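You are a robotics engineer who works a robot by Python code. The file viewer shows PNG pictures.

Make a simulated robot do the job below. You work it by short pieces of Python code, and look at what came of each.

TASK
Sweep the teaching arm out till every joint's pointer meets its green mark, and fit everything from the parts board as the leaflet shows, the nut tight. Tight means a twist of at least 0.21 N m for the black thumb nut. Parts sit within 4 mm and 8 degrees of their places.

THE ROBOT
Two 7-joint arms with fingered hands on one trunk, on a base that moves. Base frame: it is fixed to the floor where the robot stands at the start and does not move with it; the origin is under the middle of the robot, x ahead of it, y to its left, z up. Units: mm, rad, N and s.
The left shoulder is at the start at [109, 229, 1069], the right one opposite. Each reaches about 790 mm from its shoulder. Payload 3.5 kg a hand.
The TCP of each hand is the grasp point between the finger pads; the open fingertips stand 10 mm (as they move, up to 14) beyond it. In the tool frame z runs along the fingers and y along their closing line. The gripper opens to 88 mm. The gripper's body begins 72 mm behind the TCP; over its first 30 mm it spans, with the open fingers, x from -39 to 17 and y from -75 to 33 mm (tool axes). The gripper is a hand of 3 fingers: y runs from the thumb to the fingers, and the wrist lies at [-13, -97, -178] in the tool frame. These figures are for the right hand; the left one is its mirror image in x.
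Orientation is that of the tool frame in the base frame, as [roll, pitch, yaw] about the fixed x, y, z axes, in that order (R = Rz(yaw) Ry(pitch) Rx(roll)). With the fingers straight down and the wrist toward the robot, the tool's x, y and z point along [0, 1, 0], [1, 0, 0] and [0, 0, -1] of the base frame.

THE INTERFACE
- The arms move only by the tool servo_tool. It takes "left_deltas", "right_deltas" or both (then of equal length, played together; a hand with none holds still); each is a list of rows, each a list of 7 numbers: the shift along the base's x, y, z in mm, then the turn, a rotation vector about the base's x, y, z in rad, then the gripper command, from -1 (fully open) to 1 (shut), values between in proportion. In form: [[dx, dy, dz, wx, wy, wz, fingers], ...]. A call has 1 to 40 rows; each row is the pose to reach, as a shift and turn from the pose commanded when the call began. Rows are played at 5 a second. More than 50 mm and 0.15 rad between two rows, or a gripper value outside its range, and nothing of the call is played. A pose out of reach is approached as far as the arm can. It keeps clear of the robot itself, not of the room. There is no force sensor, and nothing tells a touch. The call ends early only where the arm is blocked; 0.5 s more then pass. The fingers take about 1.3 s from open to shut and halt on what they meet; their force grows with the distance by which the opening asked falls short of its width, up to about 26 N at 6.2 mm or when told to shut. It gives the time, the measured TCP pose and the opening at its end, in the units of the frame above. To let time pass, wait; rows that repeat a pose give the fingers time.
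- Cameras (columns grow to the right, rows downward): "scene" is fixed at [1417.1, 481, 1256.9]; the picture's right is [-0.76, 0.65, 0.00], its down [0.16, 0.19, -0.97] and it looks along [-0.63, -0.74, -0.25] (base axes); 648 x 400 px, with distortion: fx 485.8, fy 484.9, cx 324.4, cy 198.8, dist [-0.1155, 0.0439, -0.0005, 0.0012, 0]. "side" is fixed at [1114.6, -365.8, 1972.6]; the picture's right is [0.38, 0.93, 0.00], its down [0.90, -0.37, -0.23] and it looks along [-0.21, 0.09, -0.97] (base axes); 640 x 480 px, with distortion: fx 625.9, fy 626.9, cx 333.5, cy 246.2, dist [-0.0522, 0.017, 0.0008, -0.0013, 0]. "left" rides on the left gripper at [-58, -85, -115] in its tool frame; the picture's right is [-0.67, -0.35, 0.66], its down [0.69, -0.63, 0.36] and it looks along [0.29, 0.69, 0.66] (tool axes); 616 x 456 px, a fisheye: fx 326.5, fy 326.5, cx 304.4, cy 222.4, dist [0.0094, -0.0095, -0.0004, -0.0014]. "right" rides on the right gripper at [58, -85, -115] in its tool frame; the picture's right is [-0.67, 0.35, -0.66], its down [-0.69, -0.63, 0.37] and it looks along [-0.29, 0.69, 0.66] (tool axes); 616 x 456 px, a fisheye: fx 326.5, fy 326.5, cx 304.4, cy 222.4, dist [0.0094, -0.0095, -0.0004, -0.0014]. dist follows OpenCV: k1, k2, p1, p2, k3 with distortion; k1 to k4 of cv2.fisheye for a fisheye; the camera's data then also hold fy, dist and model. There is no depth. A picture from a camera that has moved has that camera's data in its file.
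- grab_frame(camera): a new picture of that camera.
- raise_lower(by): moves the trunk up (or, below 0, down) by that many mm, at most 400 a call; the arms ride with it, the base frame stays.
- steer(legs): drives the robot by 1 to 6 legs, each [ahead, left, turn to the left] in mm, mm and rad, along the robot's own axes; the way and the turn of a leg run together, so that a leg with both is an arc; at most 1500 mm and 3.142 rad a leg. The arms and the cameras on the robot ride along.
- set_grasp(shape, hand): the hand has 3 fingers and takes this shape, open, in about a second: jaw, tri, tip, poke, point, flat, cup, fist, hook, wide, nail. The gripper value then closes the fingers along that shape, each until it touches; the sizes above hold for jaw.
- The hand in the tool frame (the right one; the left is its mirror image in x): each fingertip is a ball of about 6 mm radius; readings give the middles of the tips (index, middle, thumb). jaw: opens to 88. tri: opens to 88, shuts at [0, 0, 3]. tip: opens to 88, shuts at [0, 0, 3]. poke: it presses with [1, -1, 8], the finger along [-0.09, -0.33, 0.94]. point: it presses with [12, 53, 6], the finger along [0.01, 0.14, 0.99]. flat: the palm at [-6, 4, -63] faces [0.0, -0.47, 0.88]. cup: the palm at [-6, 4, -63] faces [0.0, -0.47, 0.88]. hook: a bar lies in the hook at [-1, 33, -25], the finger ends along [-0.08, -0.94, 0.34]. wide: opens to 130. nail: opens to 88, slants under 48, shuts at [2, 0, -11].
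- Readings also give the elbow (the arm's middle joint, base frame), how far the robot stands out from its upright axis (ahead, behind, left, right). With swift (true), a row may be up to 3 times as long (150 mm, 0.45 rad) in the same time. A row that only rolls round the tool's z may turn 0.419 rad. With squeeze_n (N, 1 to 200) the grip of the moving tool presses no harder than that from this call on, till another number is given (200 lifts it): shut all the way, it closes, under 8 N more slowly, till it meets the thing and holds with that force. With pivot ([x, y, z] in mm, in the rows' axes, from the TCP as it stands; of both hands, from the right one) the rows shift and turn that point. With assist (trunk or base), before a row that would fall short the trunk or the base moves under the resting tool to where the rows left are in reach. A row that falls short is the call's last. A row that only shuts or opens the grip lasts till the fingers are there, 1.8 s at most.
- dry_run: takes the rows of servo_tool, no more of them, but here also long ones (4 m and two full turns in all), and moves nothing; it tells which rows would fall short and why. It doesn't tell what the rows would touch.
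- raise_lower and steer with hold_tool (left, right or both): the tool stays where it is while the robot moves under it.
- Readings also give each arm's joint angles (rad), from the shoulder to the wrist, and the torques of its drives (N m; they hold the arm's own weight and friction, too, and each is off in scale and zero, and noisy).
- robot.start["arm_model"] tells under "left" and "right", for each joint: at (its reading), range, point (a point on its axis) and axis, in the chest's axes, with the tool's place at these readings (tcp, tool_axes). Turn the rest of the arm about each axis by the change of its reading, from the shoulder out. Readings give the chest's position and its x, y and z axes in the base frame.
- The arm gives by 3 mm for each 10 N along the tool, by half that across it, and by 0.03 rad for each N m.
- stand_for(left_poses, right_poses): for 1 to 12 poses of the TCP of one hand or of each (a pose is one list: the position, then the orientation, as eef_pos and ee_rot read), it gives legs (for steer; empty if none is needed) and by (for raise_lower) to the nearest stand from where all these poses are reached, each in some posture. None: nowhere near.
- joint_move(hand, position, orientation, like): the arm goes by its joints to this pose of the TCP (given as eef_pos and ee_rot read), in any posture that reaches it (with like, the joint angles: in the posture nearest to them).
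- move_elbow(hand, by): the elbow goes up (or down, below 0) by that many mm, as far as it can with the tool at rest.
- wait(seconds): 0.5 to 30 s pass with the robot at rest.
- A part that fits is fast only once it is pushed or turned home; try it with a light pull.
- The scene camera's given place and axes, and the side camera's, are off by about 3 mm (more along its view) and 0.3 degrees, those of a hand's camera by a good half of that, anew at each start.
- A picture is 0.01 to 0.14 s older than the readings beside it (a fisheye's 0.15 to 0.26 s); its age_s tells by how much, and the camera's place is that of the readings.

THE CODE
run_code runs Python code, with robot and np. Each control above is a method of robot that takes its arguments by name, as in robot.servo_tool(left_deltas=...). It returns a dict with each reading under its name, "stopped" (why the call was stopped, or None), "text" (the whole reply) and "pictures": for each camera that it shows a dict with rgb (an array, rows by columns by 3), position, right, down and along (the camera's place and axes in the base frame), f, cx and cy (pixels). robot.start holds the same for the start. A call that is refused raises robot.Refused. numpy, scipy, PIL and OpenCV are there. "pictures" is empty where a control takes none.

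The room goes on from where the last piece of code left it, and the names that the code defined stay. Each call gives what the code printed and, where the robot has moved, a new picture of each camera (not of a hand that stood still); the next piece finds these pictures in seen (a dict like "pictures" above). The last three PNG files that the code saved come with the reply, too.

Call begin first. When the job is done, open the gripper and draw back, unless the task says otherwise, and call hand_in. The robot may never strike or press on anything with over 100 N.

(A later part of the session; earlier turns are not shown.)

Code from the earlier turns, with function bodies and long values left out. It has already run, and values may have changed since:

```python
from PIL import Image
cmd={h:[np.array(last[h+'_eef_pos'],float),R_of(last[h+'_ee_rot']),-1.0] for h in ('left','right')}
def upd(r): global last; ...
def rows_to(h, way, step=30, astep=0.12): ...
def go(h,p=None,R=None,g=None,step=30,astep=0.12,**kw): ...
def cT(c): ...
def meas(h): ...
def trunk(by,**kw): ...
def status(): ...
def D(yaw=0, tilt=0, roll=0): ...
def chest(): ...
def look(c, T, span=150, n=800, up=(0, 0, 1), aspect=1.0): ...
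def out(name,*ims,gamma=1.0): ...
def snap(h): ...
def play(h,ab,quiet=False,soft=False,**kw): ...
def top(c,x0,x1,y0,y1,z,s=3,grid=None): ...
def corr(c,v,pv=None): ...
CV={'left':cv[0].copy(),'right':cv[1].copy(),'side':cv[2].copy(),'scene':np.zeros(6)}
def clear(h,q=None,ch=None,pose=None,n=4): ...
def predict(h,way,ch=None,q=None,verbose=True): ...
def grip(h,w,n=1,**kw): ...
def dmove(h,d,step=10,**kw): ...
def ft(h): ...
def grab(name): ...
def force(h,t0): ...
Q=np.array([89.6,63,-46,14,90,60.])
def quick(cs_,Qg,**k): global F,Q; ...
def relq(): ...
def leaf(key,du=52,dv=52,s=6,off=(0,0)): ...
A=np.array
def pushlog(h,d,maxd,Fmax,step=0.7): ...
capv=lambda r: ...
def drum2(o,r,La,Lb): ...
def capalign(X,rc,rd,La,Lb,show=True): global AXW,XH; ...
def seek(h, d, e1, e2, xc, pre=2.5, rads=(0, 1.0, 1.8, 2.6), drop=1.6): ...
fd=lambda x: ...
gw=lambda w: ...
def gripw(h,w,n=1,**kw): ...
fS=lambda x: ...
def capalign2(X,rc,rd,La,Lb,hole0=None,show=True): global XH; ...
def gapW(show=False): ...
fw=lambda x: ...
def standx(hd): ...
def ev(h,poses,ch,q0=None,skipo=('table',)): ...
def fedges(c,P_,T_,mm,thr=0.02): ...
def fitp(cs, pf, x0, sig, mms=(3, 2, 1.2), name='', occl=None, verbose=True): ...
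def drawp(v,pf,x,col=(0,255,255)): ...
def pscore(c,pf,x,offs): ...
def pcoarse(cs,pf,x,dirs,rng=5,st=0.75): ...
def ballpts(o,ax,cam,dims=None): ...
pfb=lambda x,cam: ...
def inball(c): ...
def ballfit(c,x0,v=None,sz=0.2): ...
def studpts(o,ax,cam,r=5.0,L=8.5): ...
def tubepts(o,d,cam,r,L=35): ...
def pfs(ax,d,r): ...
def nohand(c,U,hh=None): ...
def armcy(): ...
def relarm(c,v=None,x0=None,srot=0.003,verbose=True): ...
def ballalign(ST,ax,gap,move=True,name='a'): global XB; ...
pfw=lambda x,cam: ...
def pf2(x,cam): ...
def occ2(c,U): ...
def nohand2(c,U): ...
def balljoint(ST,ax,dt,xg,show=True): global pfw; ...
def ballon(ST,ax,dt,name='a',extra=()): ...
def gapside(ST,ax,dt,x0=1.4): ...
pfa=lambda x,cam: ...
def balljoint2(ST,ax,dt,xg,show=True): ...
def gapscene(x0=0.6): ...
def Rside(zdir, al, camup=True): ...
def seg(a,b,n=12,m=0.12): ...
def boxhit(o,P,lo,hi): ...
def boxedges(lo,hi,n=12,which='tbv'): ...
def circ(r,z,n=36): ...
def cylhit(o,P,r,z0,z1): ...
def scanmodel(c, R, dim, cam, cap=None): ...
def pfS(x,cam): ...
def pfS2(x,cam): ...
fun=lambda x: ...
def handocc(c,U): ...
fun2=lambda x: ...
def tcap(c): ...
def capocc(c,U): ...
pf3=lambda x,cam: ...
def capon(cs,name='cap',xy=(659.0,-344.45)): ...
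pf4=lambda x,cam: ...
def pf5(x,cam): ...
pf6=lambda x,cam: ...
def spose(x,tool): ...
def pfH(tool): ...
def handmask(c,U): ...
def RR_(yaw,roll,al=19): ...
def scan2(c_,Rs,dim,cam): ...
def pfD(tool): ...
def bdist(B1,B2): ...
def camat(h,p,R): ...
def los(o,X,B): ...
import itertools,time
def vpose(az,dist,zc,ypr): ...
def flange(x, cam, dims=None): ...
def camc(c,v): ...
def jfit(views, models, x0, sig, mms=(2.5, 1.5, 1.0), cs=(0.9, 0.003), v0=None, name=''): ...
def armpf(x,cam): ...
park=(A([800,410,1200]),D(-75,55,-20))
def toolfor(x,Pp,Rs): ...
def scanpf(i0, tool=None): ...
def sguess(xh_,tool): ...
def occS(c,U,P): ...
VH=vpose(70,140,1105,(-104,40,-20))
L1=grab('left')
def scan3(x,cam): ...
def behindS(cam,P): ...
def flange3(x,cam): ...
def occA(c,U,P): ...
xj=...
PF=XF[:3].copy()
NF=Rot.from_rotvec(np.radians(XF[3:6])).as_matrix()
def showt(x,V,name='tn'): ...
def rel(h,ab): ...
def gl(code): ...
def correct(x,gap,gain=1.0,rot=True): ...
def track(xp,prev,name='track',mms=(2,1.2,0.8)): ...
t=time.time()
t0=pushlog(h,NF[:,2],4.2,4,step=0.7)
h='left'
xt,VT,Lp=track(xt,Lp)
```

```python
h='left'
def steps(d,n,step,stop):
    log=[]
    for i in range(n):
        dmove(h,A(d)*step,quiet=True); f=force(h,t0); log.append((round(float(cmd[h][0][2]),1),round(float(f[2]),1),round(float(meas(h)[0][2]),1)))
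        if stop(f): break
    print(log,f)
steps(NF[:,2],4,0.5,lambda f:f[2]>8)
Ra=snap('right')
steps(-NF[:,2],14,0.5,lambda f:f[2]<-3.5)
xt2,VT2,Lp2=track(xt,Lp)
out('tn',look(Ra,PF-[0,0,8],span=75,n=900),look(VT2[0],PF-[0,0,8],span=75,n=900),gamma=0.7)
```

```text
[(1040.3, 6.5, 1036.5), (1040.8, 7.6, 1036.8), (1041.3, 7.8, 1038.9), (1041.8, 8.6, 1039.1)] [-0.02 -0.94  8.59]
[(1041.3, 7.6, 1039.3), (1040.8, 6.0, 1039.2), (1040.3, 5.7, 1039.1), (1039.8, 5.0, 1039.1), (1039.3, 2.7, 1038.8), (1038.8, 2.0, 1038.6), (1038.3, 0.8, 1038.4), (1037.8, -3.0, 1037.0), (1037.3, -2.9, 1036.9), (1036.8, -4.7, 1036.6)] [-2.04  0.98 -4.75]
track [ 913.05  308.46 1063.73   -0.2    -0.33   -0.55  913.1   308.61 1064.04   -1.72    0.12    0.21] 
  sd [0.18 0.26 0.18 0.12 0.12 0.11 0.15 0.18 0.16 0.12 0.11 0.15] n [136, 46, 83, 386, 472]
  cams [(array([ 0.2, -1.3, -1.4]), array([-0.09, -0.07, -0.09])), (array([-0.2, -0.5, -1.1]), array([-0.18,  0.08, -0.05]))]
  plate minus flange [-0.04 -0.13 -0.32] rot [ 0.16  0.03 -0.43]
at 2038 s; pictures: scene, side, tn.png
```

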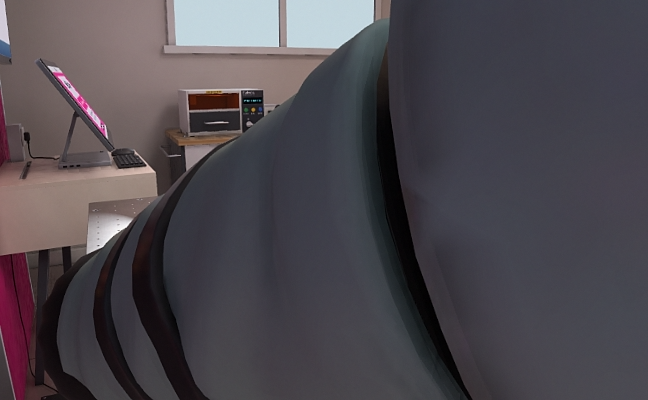

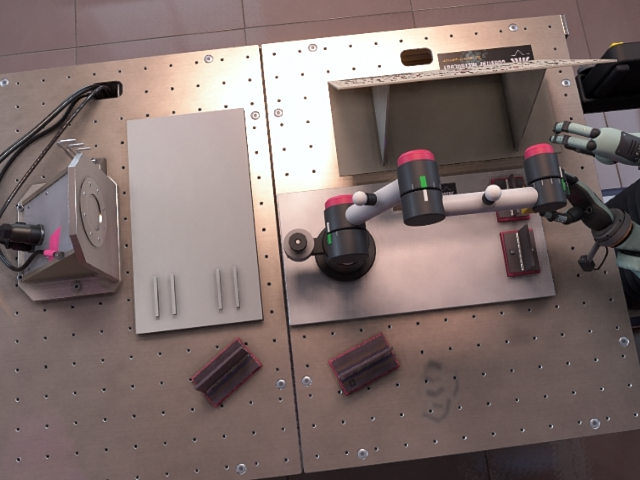

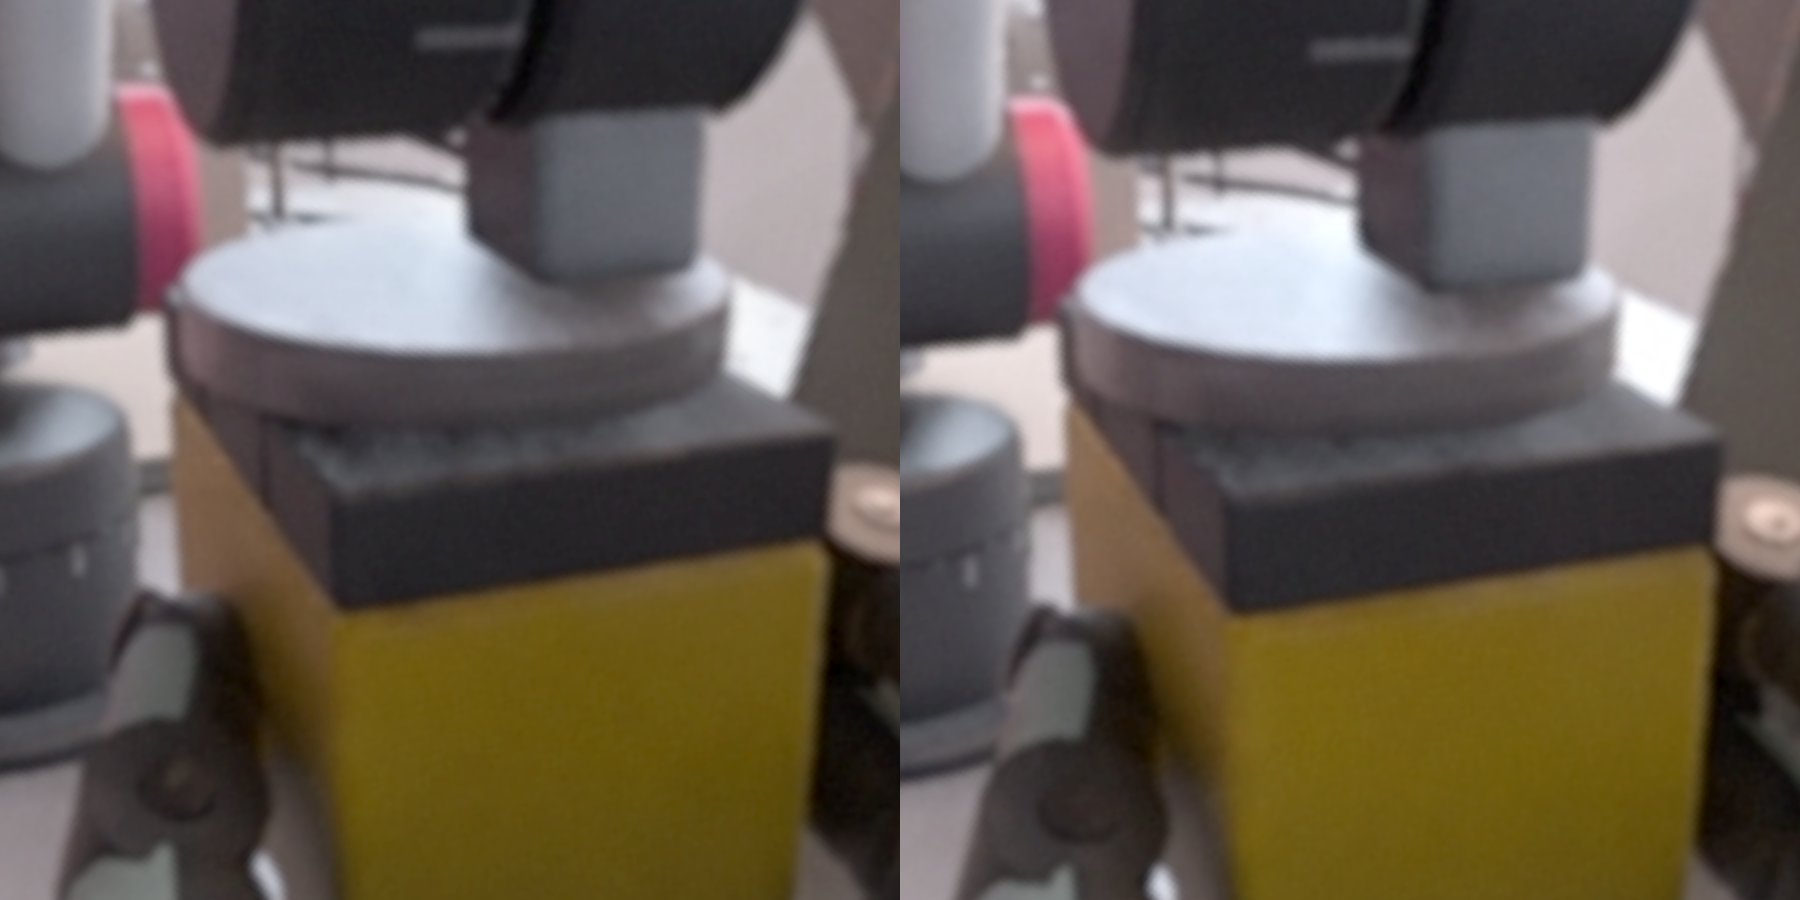

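```python
h='left'
steps(-NF[:,2],2,0.5,lambda f:f[2]<-7.5)
xt3,VT3,Lp3=track(xt2,Lp2)
for V,x in ((VT,xt),(VT2,xt2),(VT3,xt3)):
    p,R=V[1]['tool']; print('hand z',p[2].round(2),'plate in hand',(R.T@(x[:3]-p)).round(2))
out('tn',look(VT2[0],PF-[0,0,8],span=75,n=900),look(VT3[0],PF-[0,0,8],span=75,n=900),gamma=0.7)
```

```text
[(1036.3, -4.8, 1035.0), (1035.8, -5.0, 1034.9)] [ 1.54  5.88 -5.05]
track [ 912.88  308.2  1063.73    0.     -0.12   -0.48  913.04  308.75 1064.22   -1.67    0.11    0.21] 
  sd [0.18 0.26 0.18 0.12 0.12 0.1  0.15 0.18 0.16 0.11 0.11 0.15] n [134, 48, 86, 390, 473]
  cams [(array([ 0. , -1.4, -1. ]), array([-0.05, -0.06, -0.1 ])), (array([ 0.5, -0.6, -0.7]), array([-0.2 ,  0.11, -0.06]))]
  plate minus flange [-0.16 -0.53 -0.51] rot [ 0.31  0.25 -0.36]
hand z 1036.94 plate in hand [24.03 -0.04 10.84]
hand z 1035.55 plate in hand [26.03 -0.11 10.84]
hand z 1035.13 plate in hand [26.09  0.22 11.85]
at 2039 s; pictures: scene, side, tn.png
```

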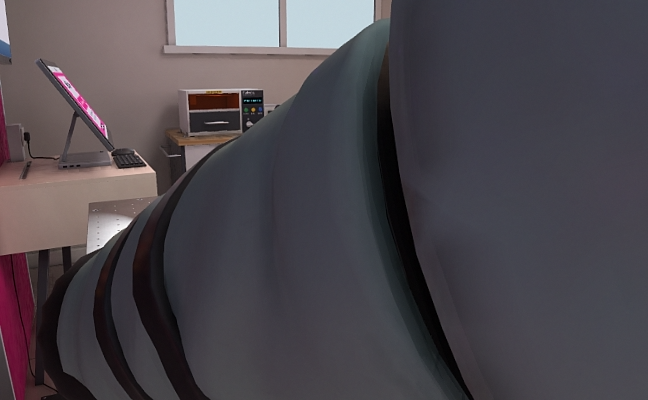

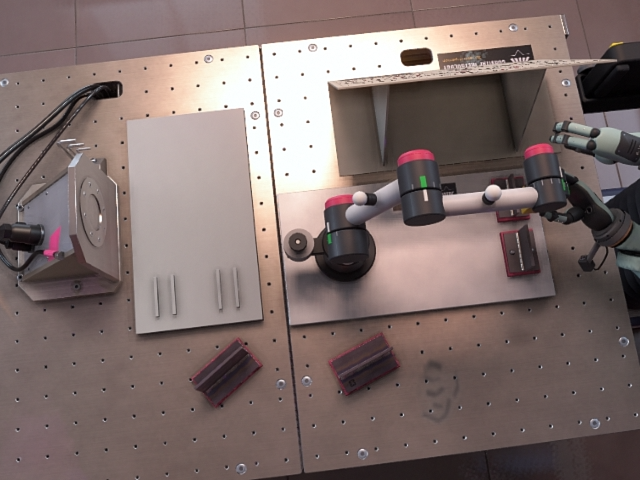

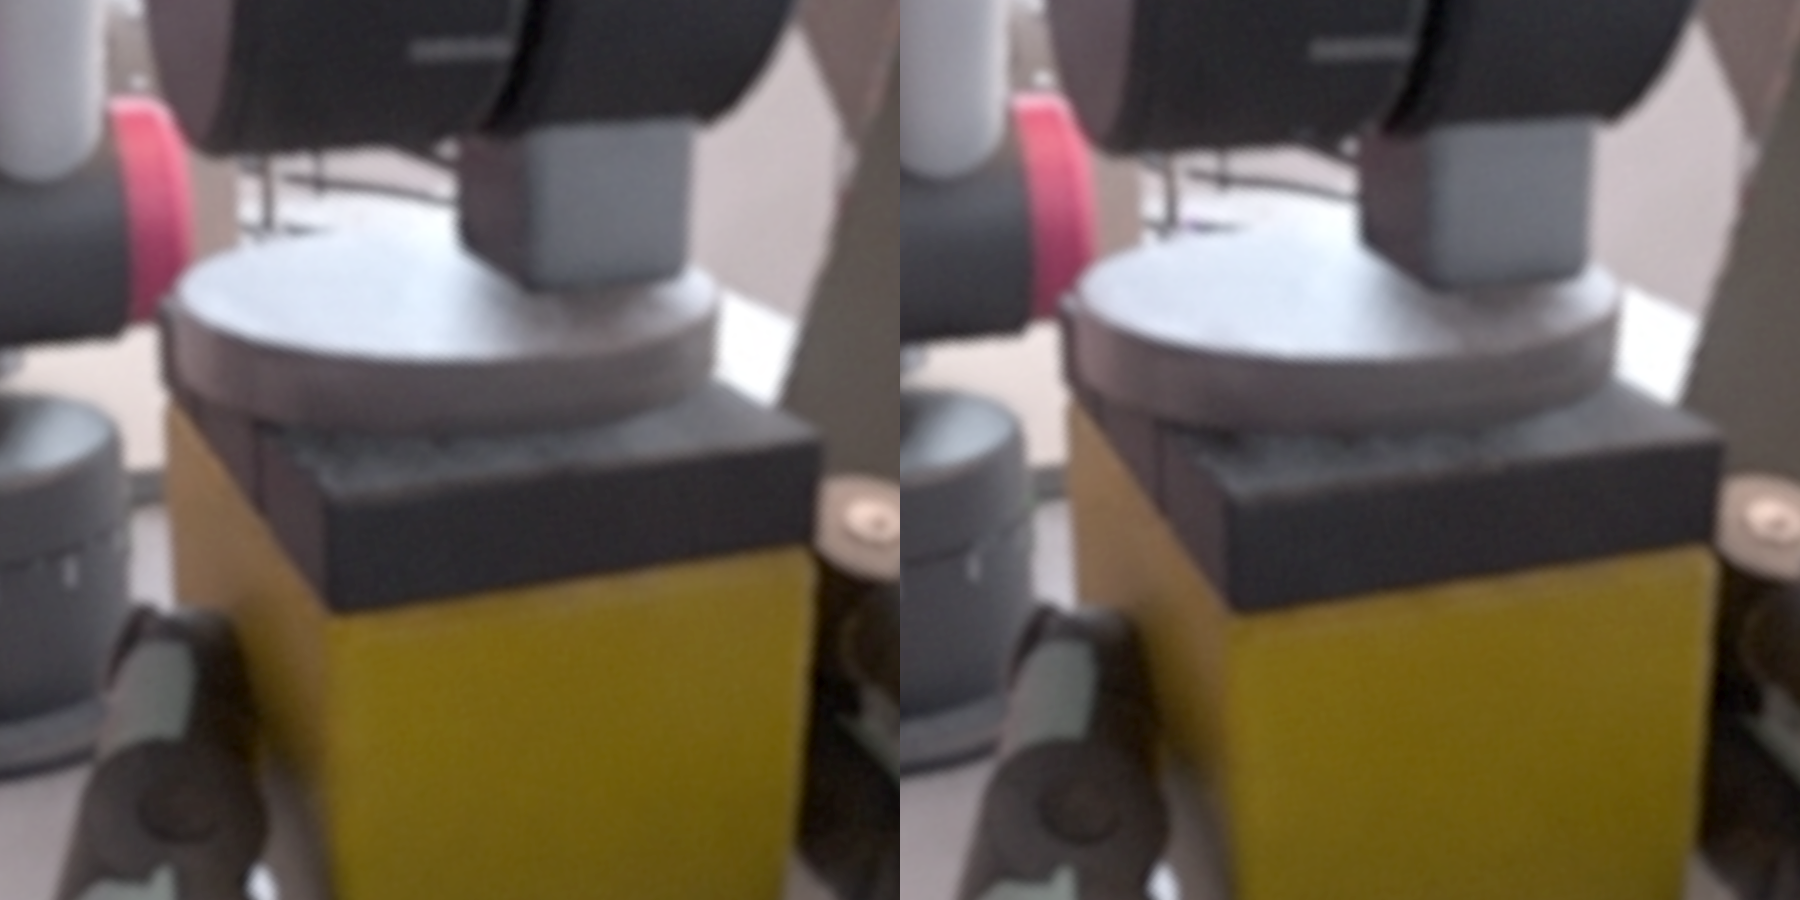

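```python
h='left'
steps(NF[:,2],8,0.6,lambda f:f[2]>5)
steps(-NF[:,2],4,0.5,lambda f:f[2]<1.8)
grip(h,52,n=2); ft(h); robot.wait(seconds=1.5)
Ra=grab('right'); La=grab('left')
out('tn',look(Ra,PF-[0,0,18],span=120,n=900),look(La,PF-[0,0,25],span=140,n=900),gamma=0.7)
```

```text
[(1036.4, -3.7, 1035.1), (1037.0, -3.7, 1035.2), (1037.6, -4.1, 1035.2), (1038.2, -1.9, 1035.5), (1038.8, -0.7, 1036.7), (1039.4, 1.1, 1037.1), (1040.0, 1.9, 1037.2), (1040.6, 3.3, 1037.3)] [-2.78 -4.04  3.26]
[(1040.1, 3.7, 1037.4), (1039.6, 2.0, 1037.2), (1039.1, 1.0, 1037.1)] [-0.07 -0.78  1.01]
left at [ 912.38  309.66 1036.8 ] err [ 1.27 -1.33 -2.32] rerr [ 0.11  0.57 -0.07] w 51.6 t 2044.5
left tips [[-5.1, 32.3, 3.0], [8.8, 32.6, 4.6], [0.1, -32.8, 3.5]] w 51.6 tq [16.19, 4.19, 4.24, 2.34, -0.1, -0.38, 0.0]
at 2046 s; pictures: scene, left, side, tn.png
```

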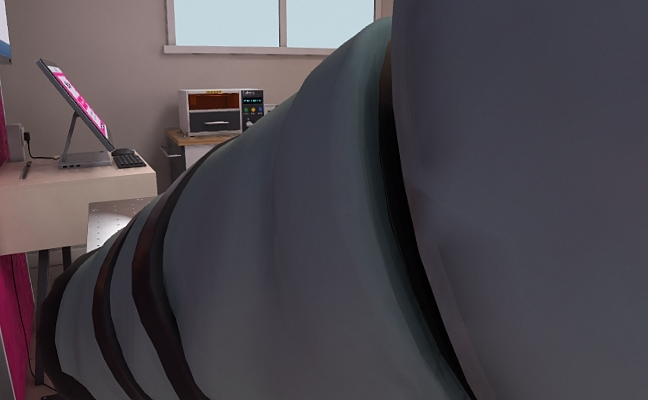

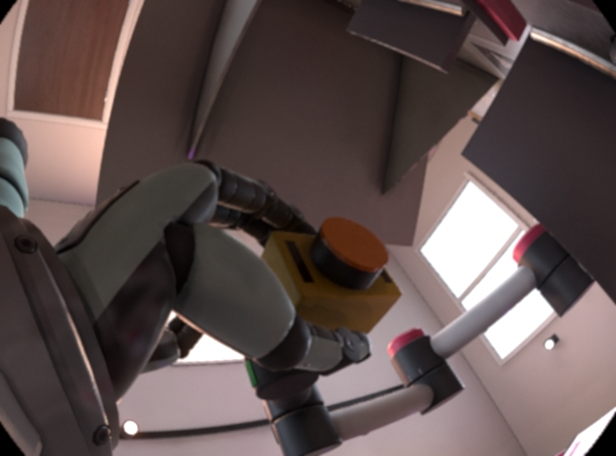

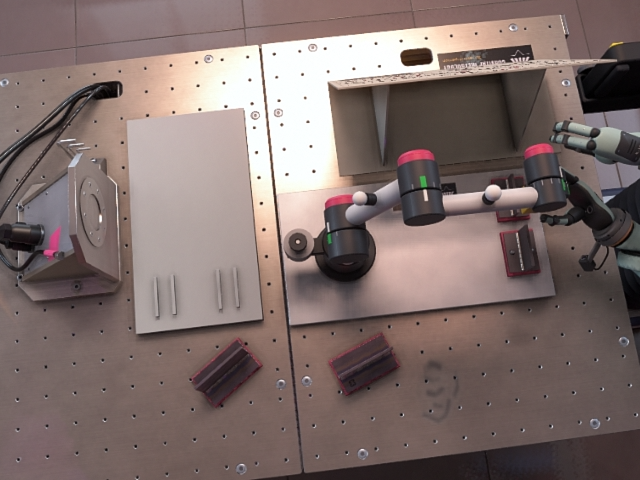

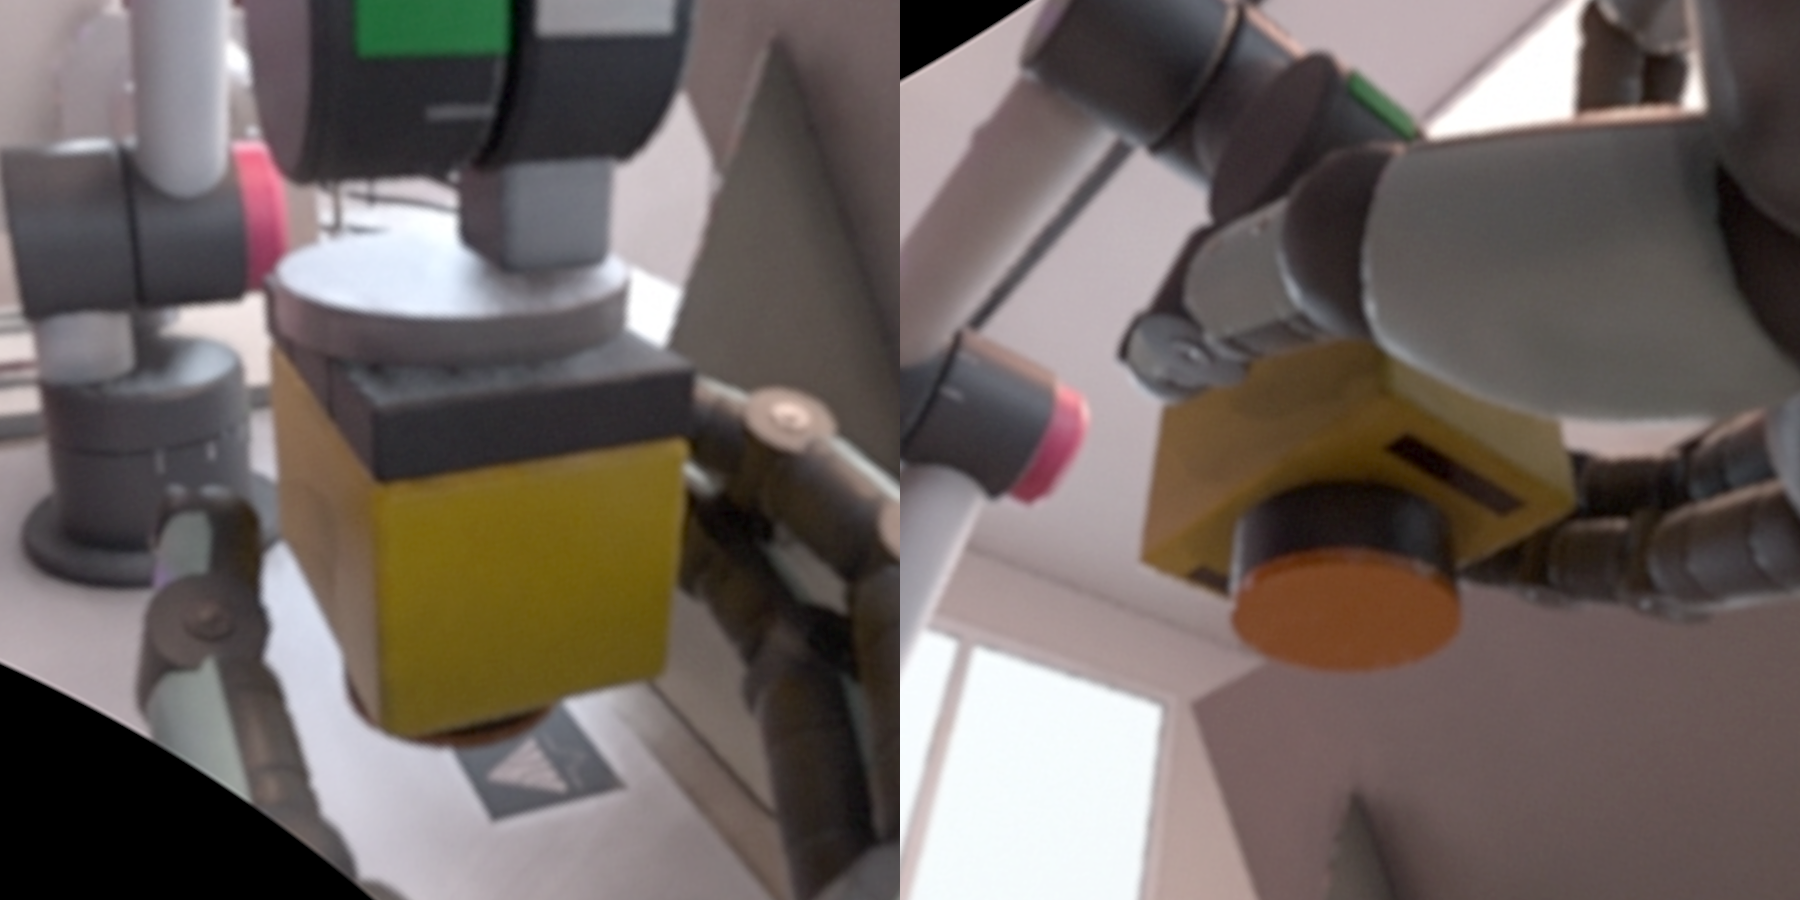

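```python
h='right'
way=[(VH[0]+[-12,25,20],VH[1],None),(A([810,390,1170]),D(-85,48,-20),None),(*park,None)]
predict(h,way); play(h,rows_to(h,way,20,0.09)); print(clear(h))
h='left'
grip(h,66)
p,R,_=cmd[h]
way=[(p+[0,35,0],R,None),(p+[3,75,0],R,None),(p+[45,100,60],R,None),(A([990,420,1230]),R,None)]
predict(h,way)
play(h,rows_to(h,way[:2],8,0.09)); print(clear(h))
play(h,rows_to(h,way[2:],20,0.09)); print(clear(h)); status()
```

```text
pred right err 0.0 margin 0.09 q [ 1.36  0.83 -1.38  2.33  0.6  -2.24  2.27] elbow [ 512.56  583.71 1252.69] [(51, 'fingers', 'tarm'), (52, 'thumb', 'leaflet'), (54, 'fingers', 'leaflet'), (61, 'thumb', 'tarm')]
right at [ 800.69  408.35 1200.4 ] err [ 0.69 -1.65  0.4 ] rerr [ 0.07 -0.03 -0.05] w 23.0 t 2048.4
[(59, 'thumb', 'leaflet'), (77, 'fingers', 'leaflet'), (110, 'wrist', 'leaflet'), (111, 'palm', 'leaflet')]
left at [ 911.78  309.59 1036.8 ] err [ 0.67 -1.4  -2.32] rerr [ 0.11  0.45 -0.11] w 66.3 t 2049.1
pred left err 0.0 margin 0.15 q [ 1.15  1.21 -1.38  2.36 -0.56 -1.06  0.6 ] elbow [1355.86  658.76 1250.13] [(17, 'fingers', 'tarm'), (22, 'thumb', 'tarm'), (39, 'cam', 'table'), (56, 'cam', 'tees')]
left at [ 914.51  386.17 1038.4 ] err [ 0.4   0.18 -0.72] rerr [ 0.11  0.45 -0.11] w 66.4 t 2051.8
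[(40, 'cam', 'table'), (55, 'fingers', 'tarm'), (64, 'thumb', 'tarm'), (81, 'fore', 'table')]
left at [ 990.33  421.16 1228.6 ] err [ 0.33  1.16 -1.4 ] rerr [ 0.11  0.45 -0.22] w 66.4 t 2054.3
[(129, 'fingers', 'tarm'), (148, 'thumb', 'tarm'), (174, 'palm', 'tarm'), (199, 'fingers', 'leaflet')]
left [ 990.33  421.16 1228.6 ] w 66.4 jaw elbow [1353.84  657.01 1251.6 ] q [1.15, 1.21, -1.386, 2.367, -0.569, -1.066, 0.618]
right [ 801.02  409.38 1200.9 ] w 23.0 jaw elbow [ 512.21  589.69 1224.1 ] q [1.267, 0.796, -1.265, 2.323, 0.534, -2.222, 2.142]
base [884.83 896.54 -90.28] chest [ 886.24  909.11 1260.3 ] [-335.0, 119.0]
at 2054 s; pictures: scene, right, left, side
```

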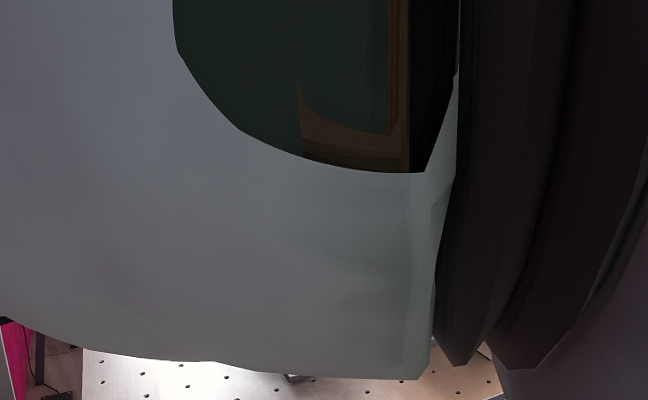

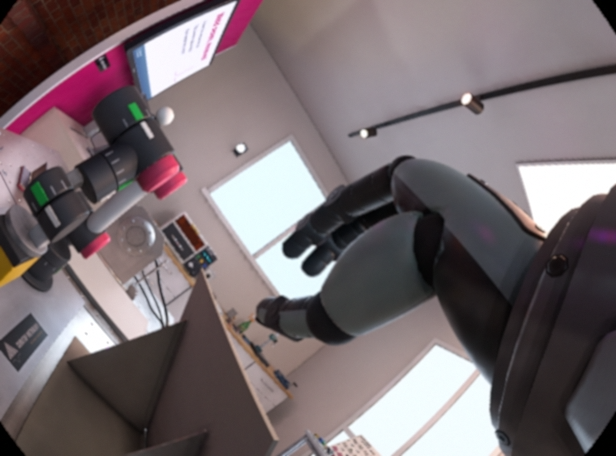

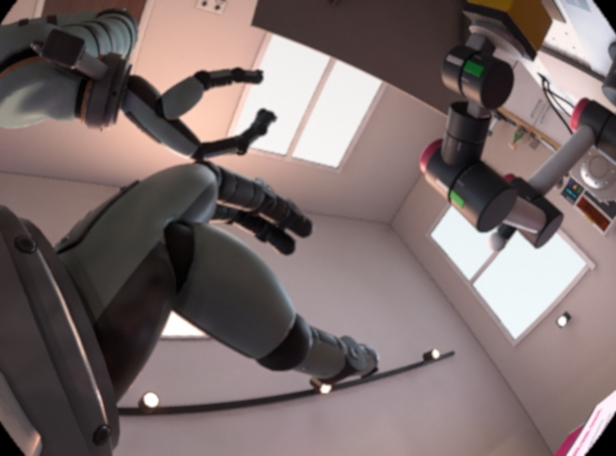

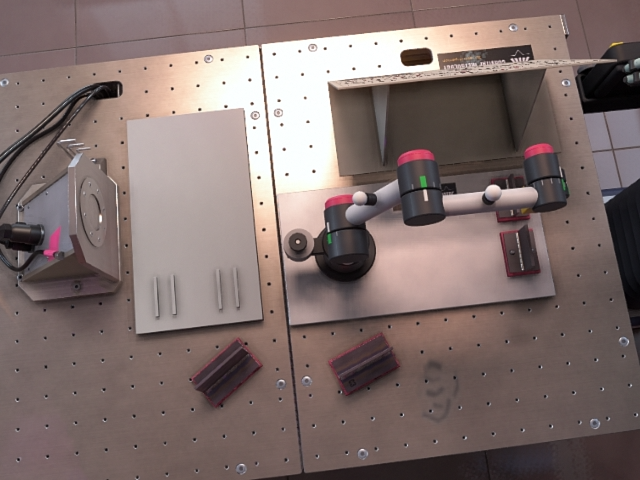

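```python
h='left'
go(h,A([1010,400,1370]),step=30)
r=upd(robot.move_elbow(hand='left',by=120))
trunk(1310-chest()[0][2]); status()
h='right'
VA2=vpose(100,175,1060,(-75,52,-20)); VI=vpose(100,165,1012,(-75,60,-20))
way=[(A([815,380,1160]),VA2[1],None),(*VA2,None),(*VI,None)]
predict(h,way)
play(h,rows_to(h,way[:2],20,0.09)); print(clear(h)); F1=snap(h)
play(h,rows_to(h,way[2:],15,0.09)); print(clear(h)); F2=snap(h)
out('tn',look(F1,PF-[0,0,0],span=140,n=900),look(F2,PF-[0,0,20],span=140,n=900),gamma=0.7)
```

```text
left at [1009.14  400.01 1370.5 ] err [-0.86  0.01  0.5 ] rerr [ 0.11  0.57 -0.07] w 66.4 t 2055.9
chest [ 887.17  917.17 1312.4 ] [-386.0, 68.0]
left [1012.39  398.44 1419.6 ] w 66.4 jaw elbow [1369.57  691.96 1370.3 ] q [1.323, 1.365, -1.094, 2.314, -0.141, -0.754, 0.405]
right [ 799.31  408.06 1250.2 ] w 23.0 jaw elbow [ 609.3   695.31 1068.4 ] q [0.552, 0.225, -0.581, 2.267, -0.124, -1.587, 0.972]
base [884.8  896.64 -90.16] chest [ 887.17  917.17 1312.4 ] [-386.0, 68.0]
pred right err 0.0 margin 0.3 q [ 0.47  0.25 -0.82  1.51 -0.93 -1.07  1.74] elbow [ 605.34  723.15 1055.78] [(46, 'upper', 'pendant'), (47, 'wrist', 'leaflet'), (50, 'fingers', 'tarm'), (51, 'fore', 'pendant')]
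right at [ 823.67  337.85 1072.1 ] err [ 0.73  0.9  -0.27] rerr [-0.35 -0.35  0.01] w 23.0 t 2061.1
[(49, 'upper', 'pendant'), (51, 'fingers', 'tarm'), (53, 'wrist', 'leaflet'), (56, 'fore', 'pendant')]
right at [ 825.38  331.47 1042.4 ] err [1.46 1.56 1.14] rerr [ 0.05 -0.22  0.04] w 23.0 t 2062.6
[(44, 'upper', 'pendant'), (49, 'fingers', 'tarm'), (50, 'fore', 'pendant'), (59, 'palm', 'tarm')]
at 2063 s; pictures: scene, right, left, side, tn.png
```

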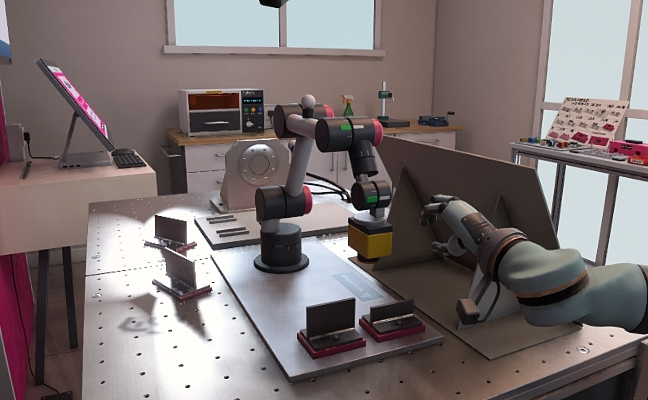

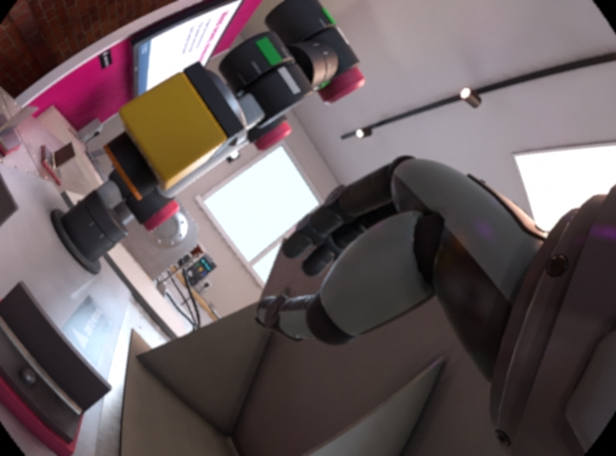

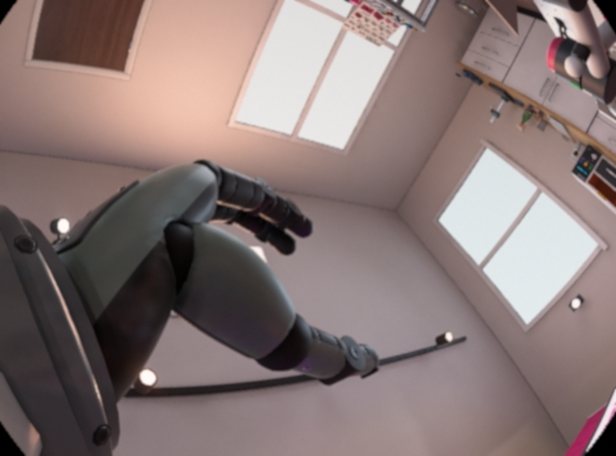

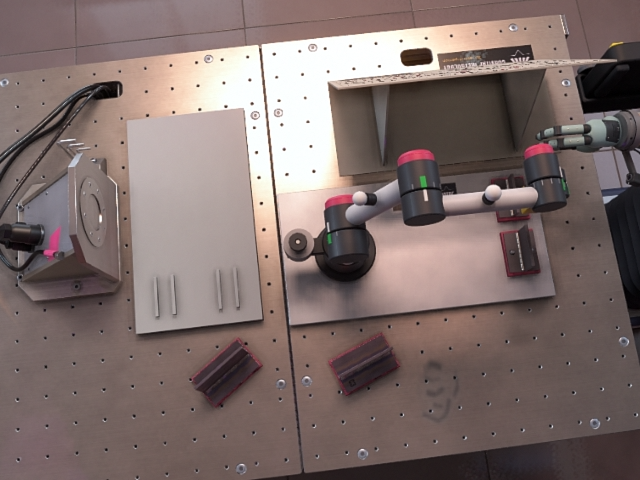

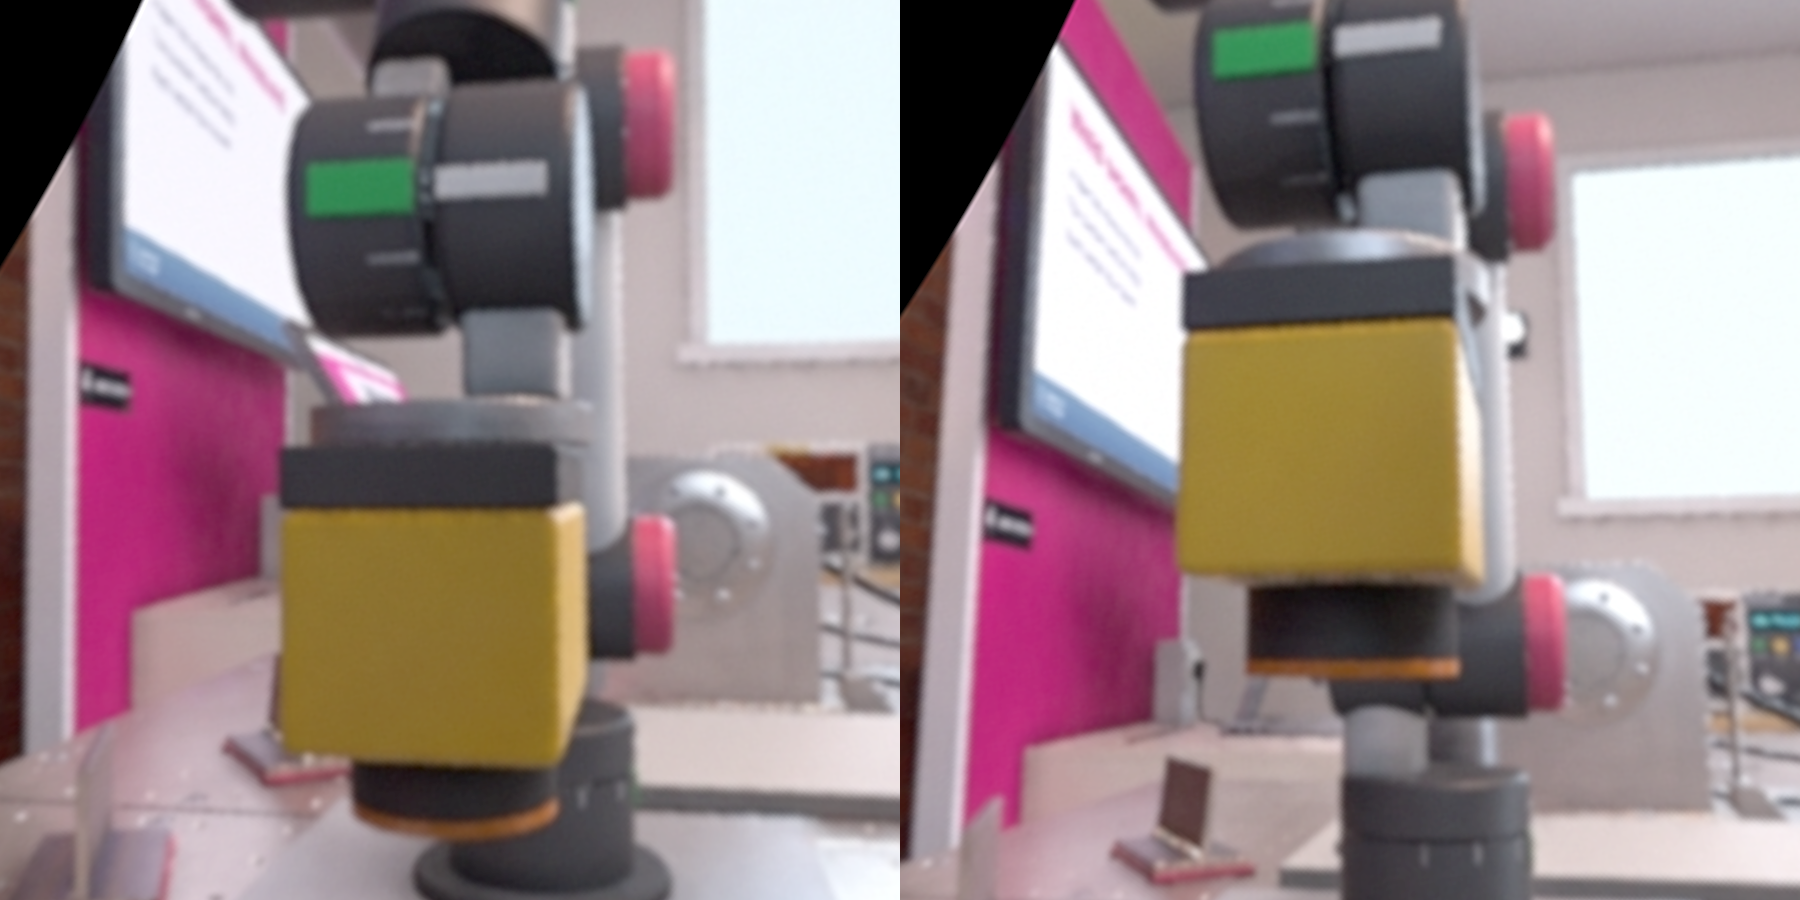

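```python
h='right'
way=[(VA2[0]+[0,20,10],VA2[1],None),(A([815,385,1170]),VA2[1],None)]
predict(h,way); play(h,rows_to(h,way,20,0.09)); print(clear(h))
r=upd(robot.move_elbow(hand='right',by=130)); print(clear(h)); F3=snap(h)
way=[(A([800,400,1290]),D(-80,25,-10),None)]
predict(h,way); play(h,rows_to(h,way,25,0.1)); print(clear(h)); status()
F4=snap(h); sd=grab('side'); sc=grab('scene')
Qold=Q.copy(); quick([sd,sc],Q.copy()); print(relq(),Qold.round(1),Q.round(1))
out('fin',look(sc,A([925,170,1070]),span=480,n=950),look(F4,A([925,170,1100]),span=420,n=950),gamma=0.8)
```

```text
pred right err 0.0 margin 0.44 q [ 0.46  0.24 -0.66  2.07 -0.31 -1.37  1.08] elbow [ 604.11  722.55 1055.18] [(41, 'upper', 'pendant'), (48, 'fore', 'pendant'), (52, 'fingers', 'tarm'), (56, 'thumb', 'leaflet')]
right at [ 816.16  386.14 1171.9 ] err [1.16 1.14 1.9 ] rerr [-0.23 -0.23  0.21] w 23.0 t 2065.1
[(46, 'upper', 'pendant'), (53, 'fore', 'pendant'), (60, 'thumb', 'leaflet'), (68, 'fingers', 'leaflet')]
[(59, 'thumb', 'leaflet'), (68, 'fingers', 'leaflet'), (85, 'wrist', 'leaflet'), (90, 'palm', 'leaflet')]
pred right err 0.0 margin 0.33 q [ 1.16  0.6  -0.62  2.11  1.25 -2.32  1.72] elbow [ 550.47  586.   1252.34] [(62, 'thumb', 'leaflet'), (75, 'fingers', 'leaflet'), (99, 'wrist', 'leaflet'), (105, 'palm', 'leaflet')]
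right at [ 799.28  400.15 1293.2 ] err [-0.72  0.15  3.2 ] rerr [ 0.12 -0.22  0.11] w 23.0 t 2068.2
[(140, 'thumb', 'leaflet'), (150, 'fingers', 'leaflet'), (165, 'fingers', 'tarm'), (183, 'thumb', 'tarm')]
left [1010.36  399.   1420.6 ] w 66.4 jaw elbow [1369.08  688.59 1368.1 ] q [1.312, 1.363, -1.077, 2.318, -0.129, -0.752, 0.391]
right [ 799.28  400.15 1293.2 ] w 23.0 jaw elbow [ 548.73  583.76 1253.7 ] q [1.176, 0.604, -0.618, 2.117, 1.281, -2.347, 1.74]
base [884.83 896.54 -90.28] chest [ 886.93  916.17 1311.6 ] [-386.0, 68.0]
Q [ 89.98  59.4   -1.53 -61.23  -0.12 -29.14] n [458, 680] med res px 0.37
[ 90.   59.4 -60.9 -59.7  -0.1 -29.1] [ 89.9  59.3  -1.7 -62.1  -0.4 -29.1] [ 90.   59.4  -1.5 -61.2  -0.1 -29.1]
at 2069 s; pictures: scene, right, side, fin.png
```

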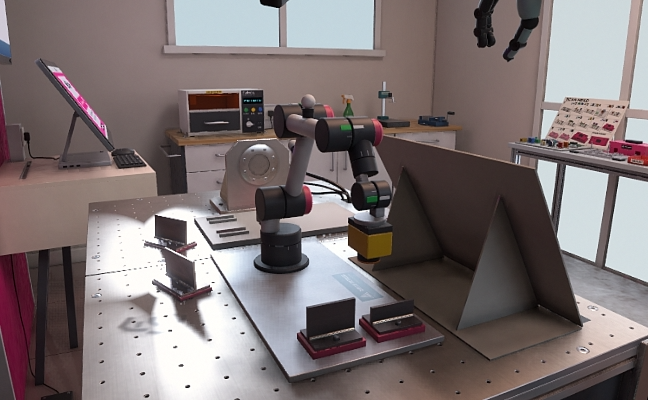

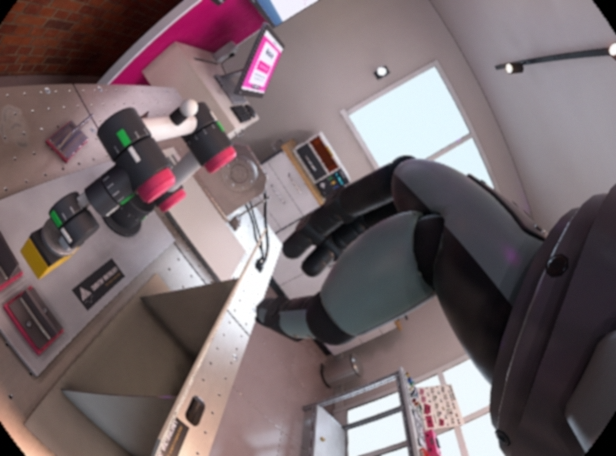

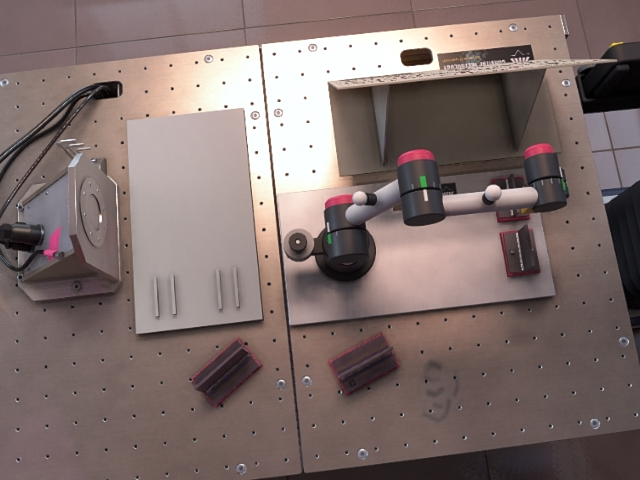

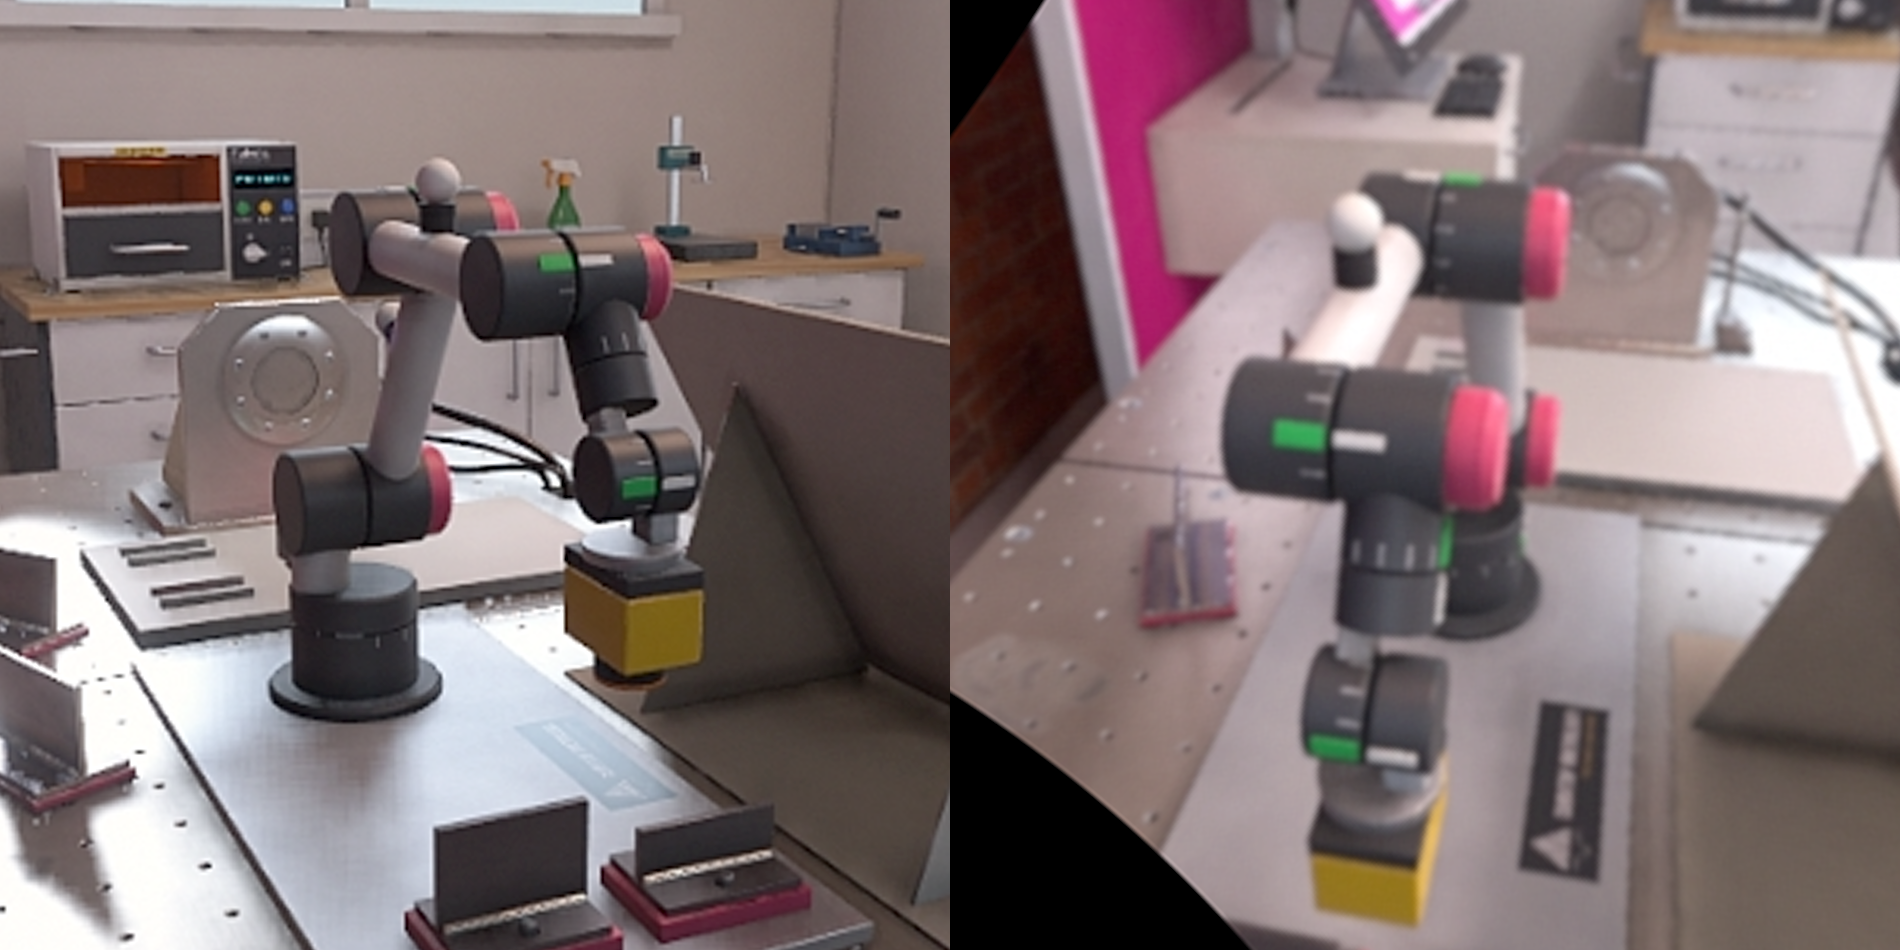

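```python
keys=[(375,215),(293,215),(212,215),(131,215),(50,215),(375,130),(293,130),(212,130),(131,130),(50,130),(375,75),(90,72)]
ims=[leaf(k,du=46,dv=46,s=5,off=(0,-25) if k[1]<100 else (0,0)) for k in keys]
Image.fromarray(np.vstack([np.hstack(ims[i:i+4]) for i in (0,4,8)])).save('lfall.png')
s0=cT(robot.start['pictures']['side']); s0=corr(s0,CV['side'])
out('brd',top(s0,620,1060,-400,-140,895,s=2.2),top(sd,620,1060,-400,-140,895,s=2.2))
```

```text
at 2069 s; pictures: lfall.png, brd.png
```

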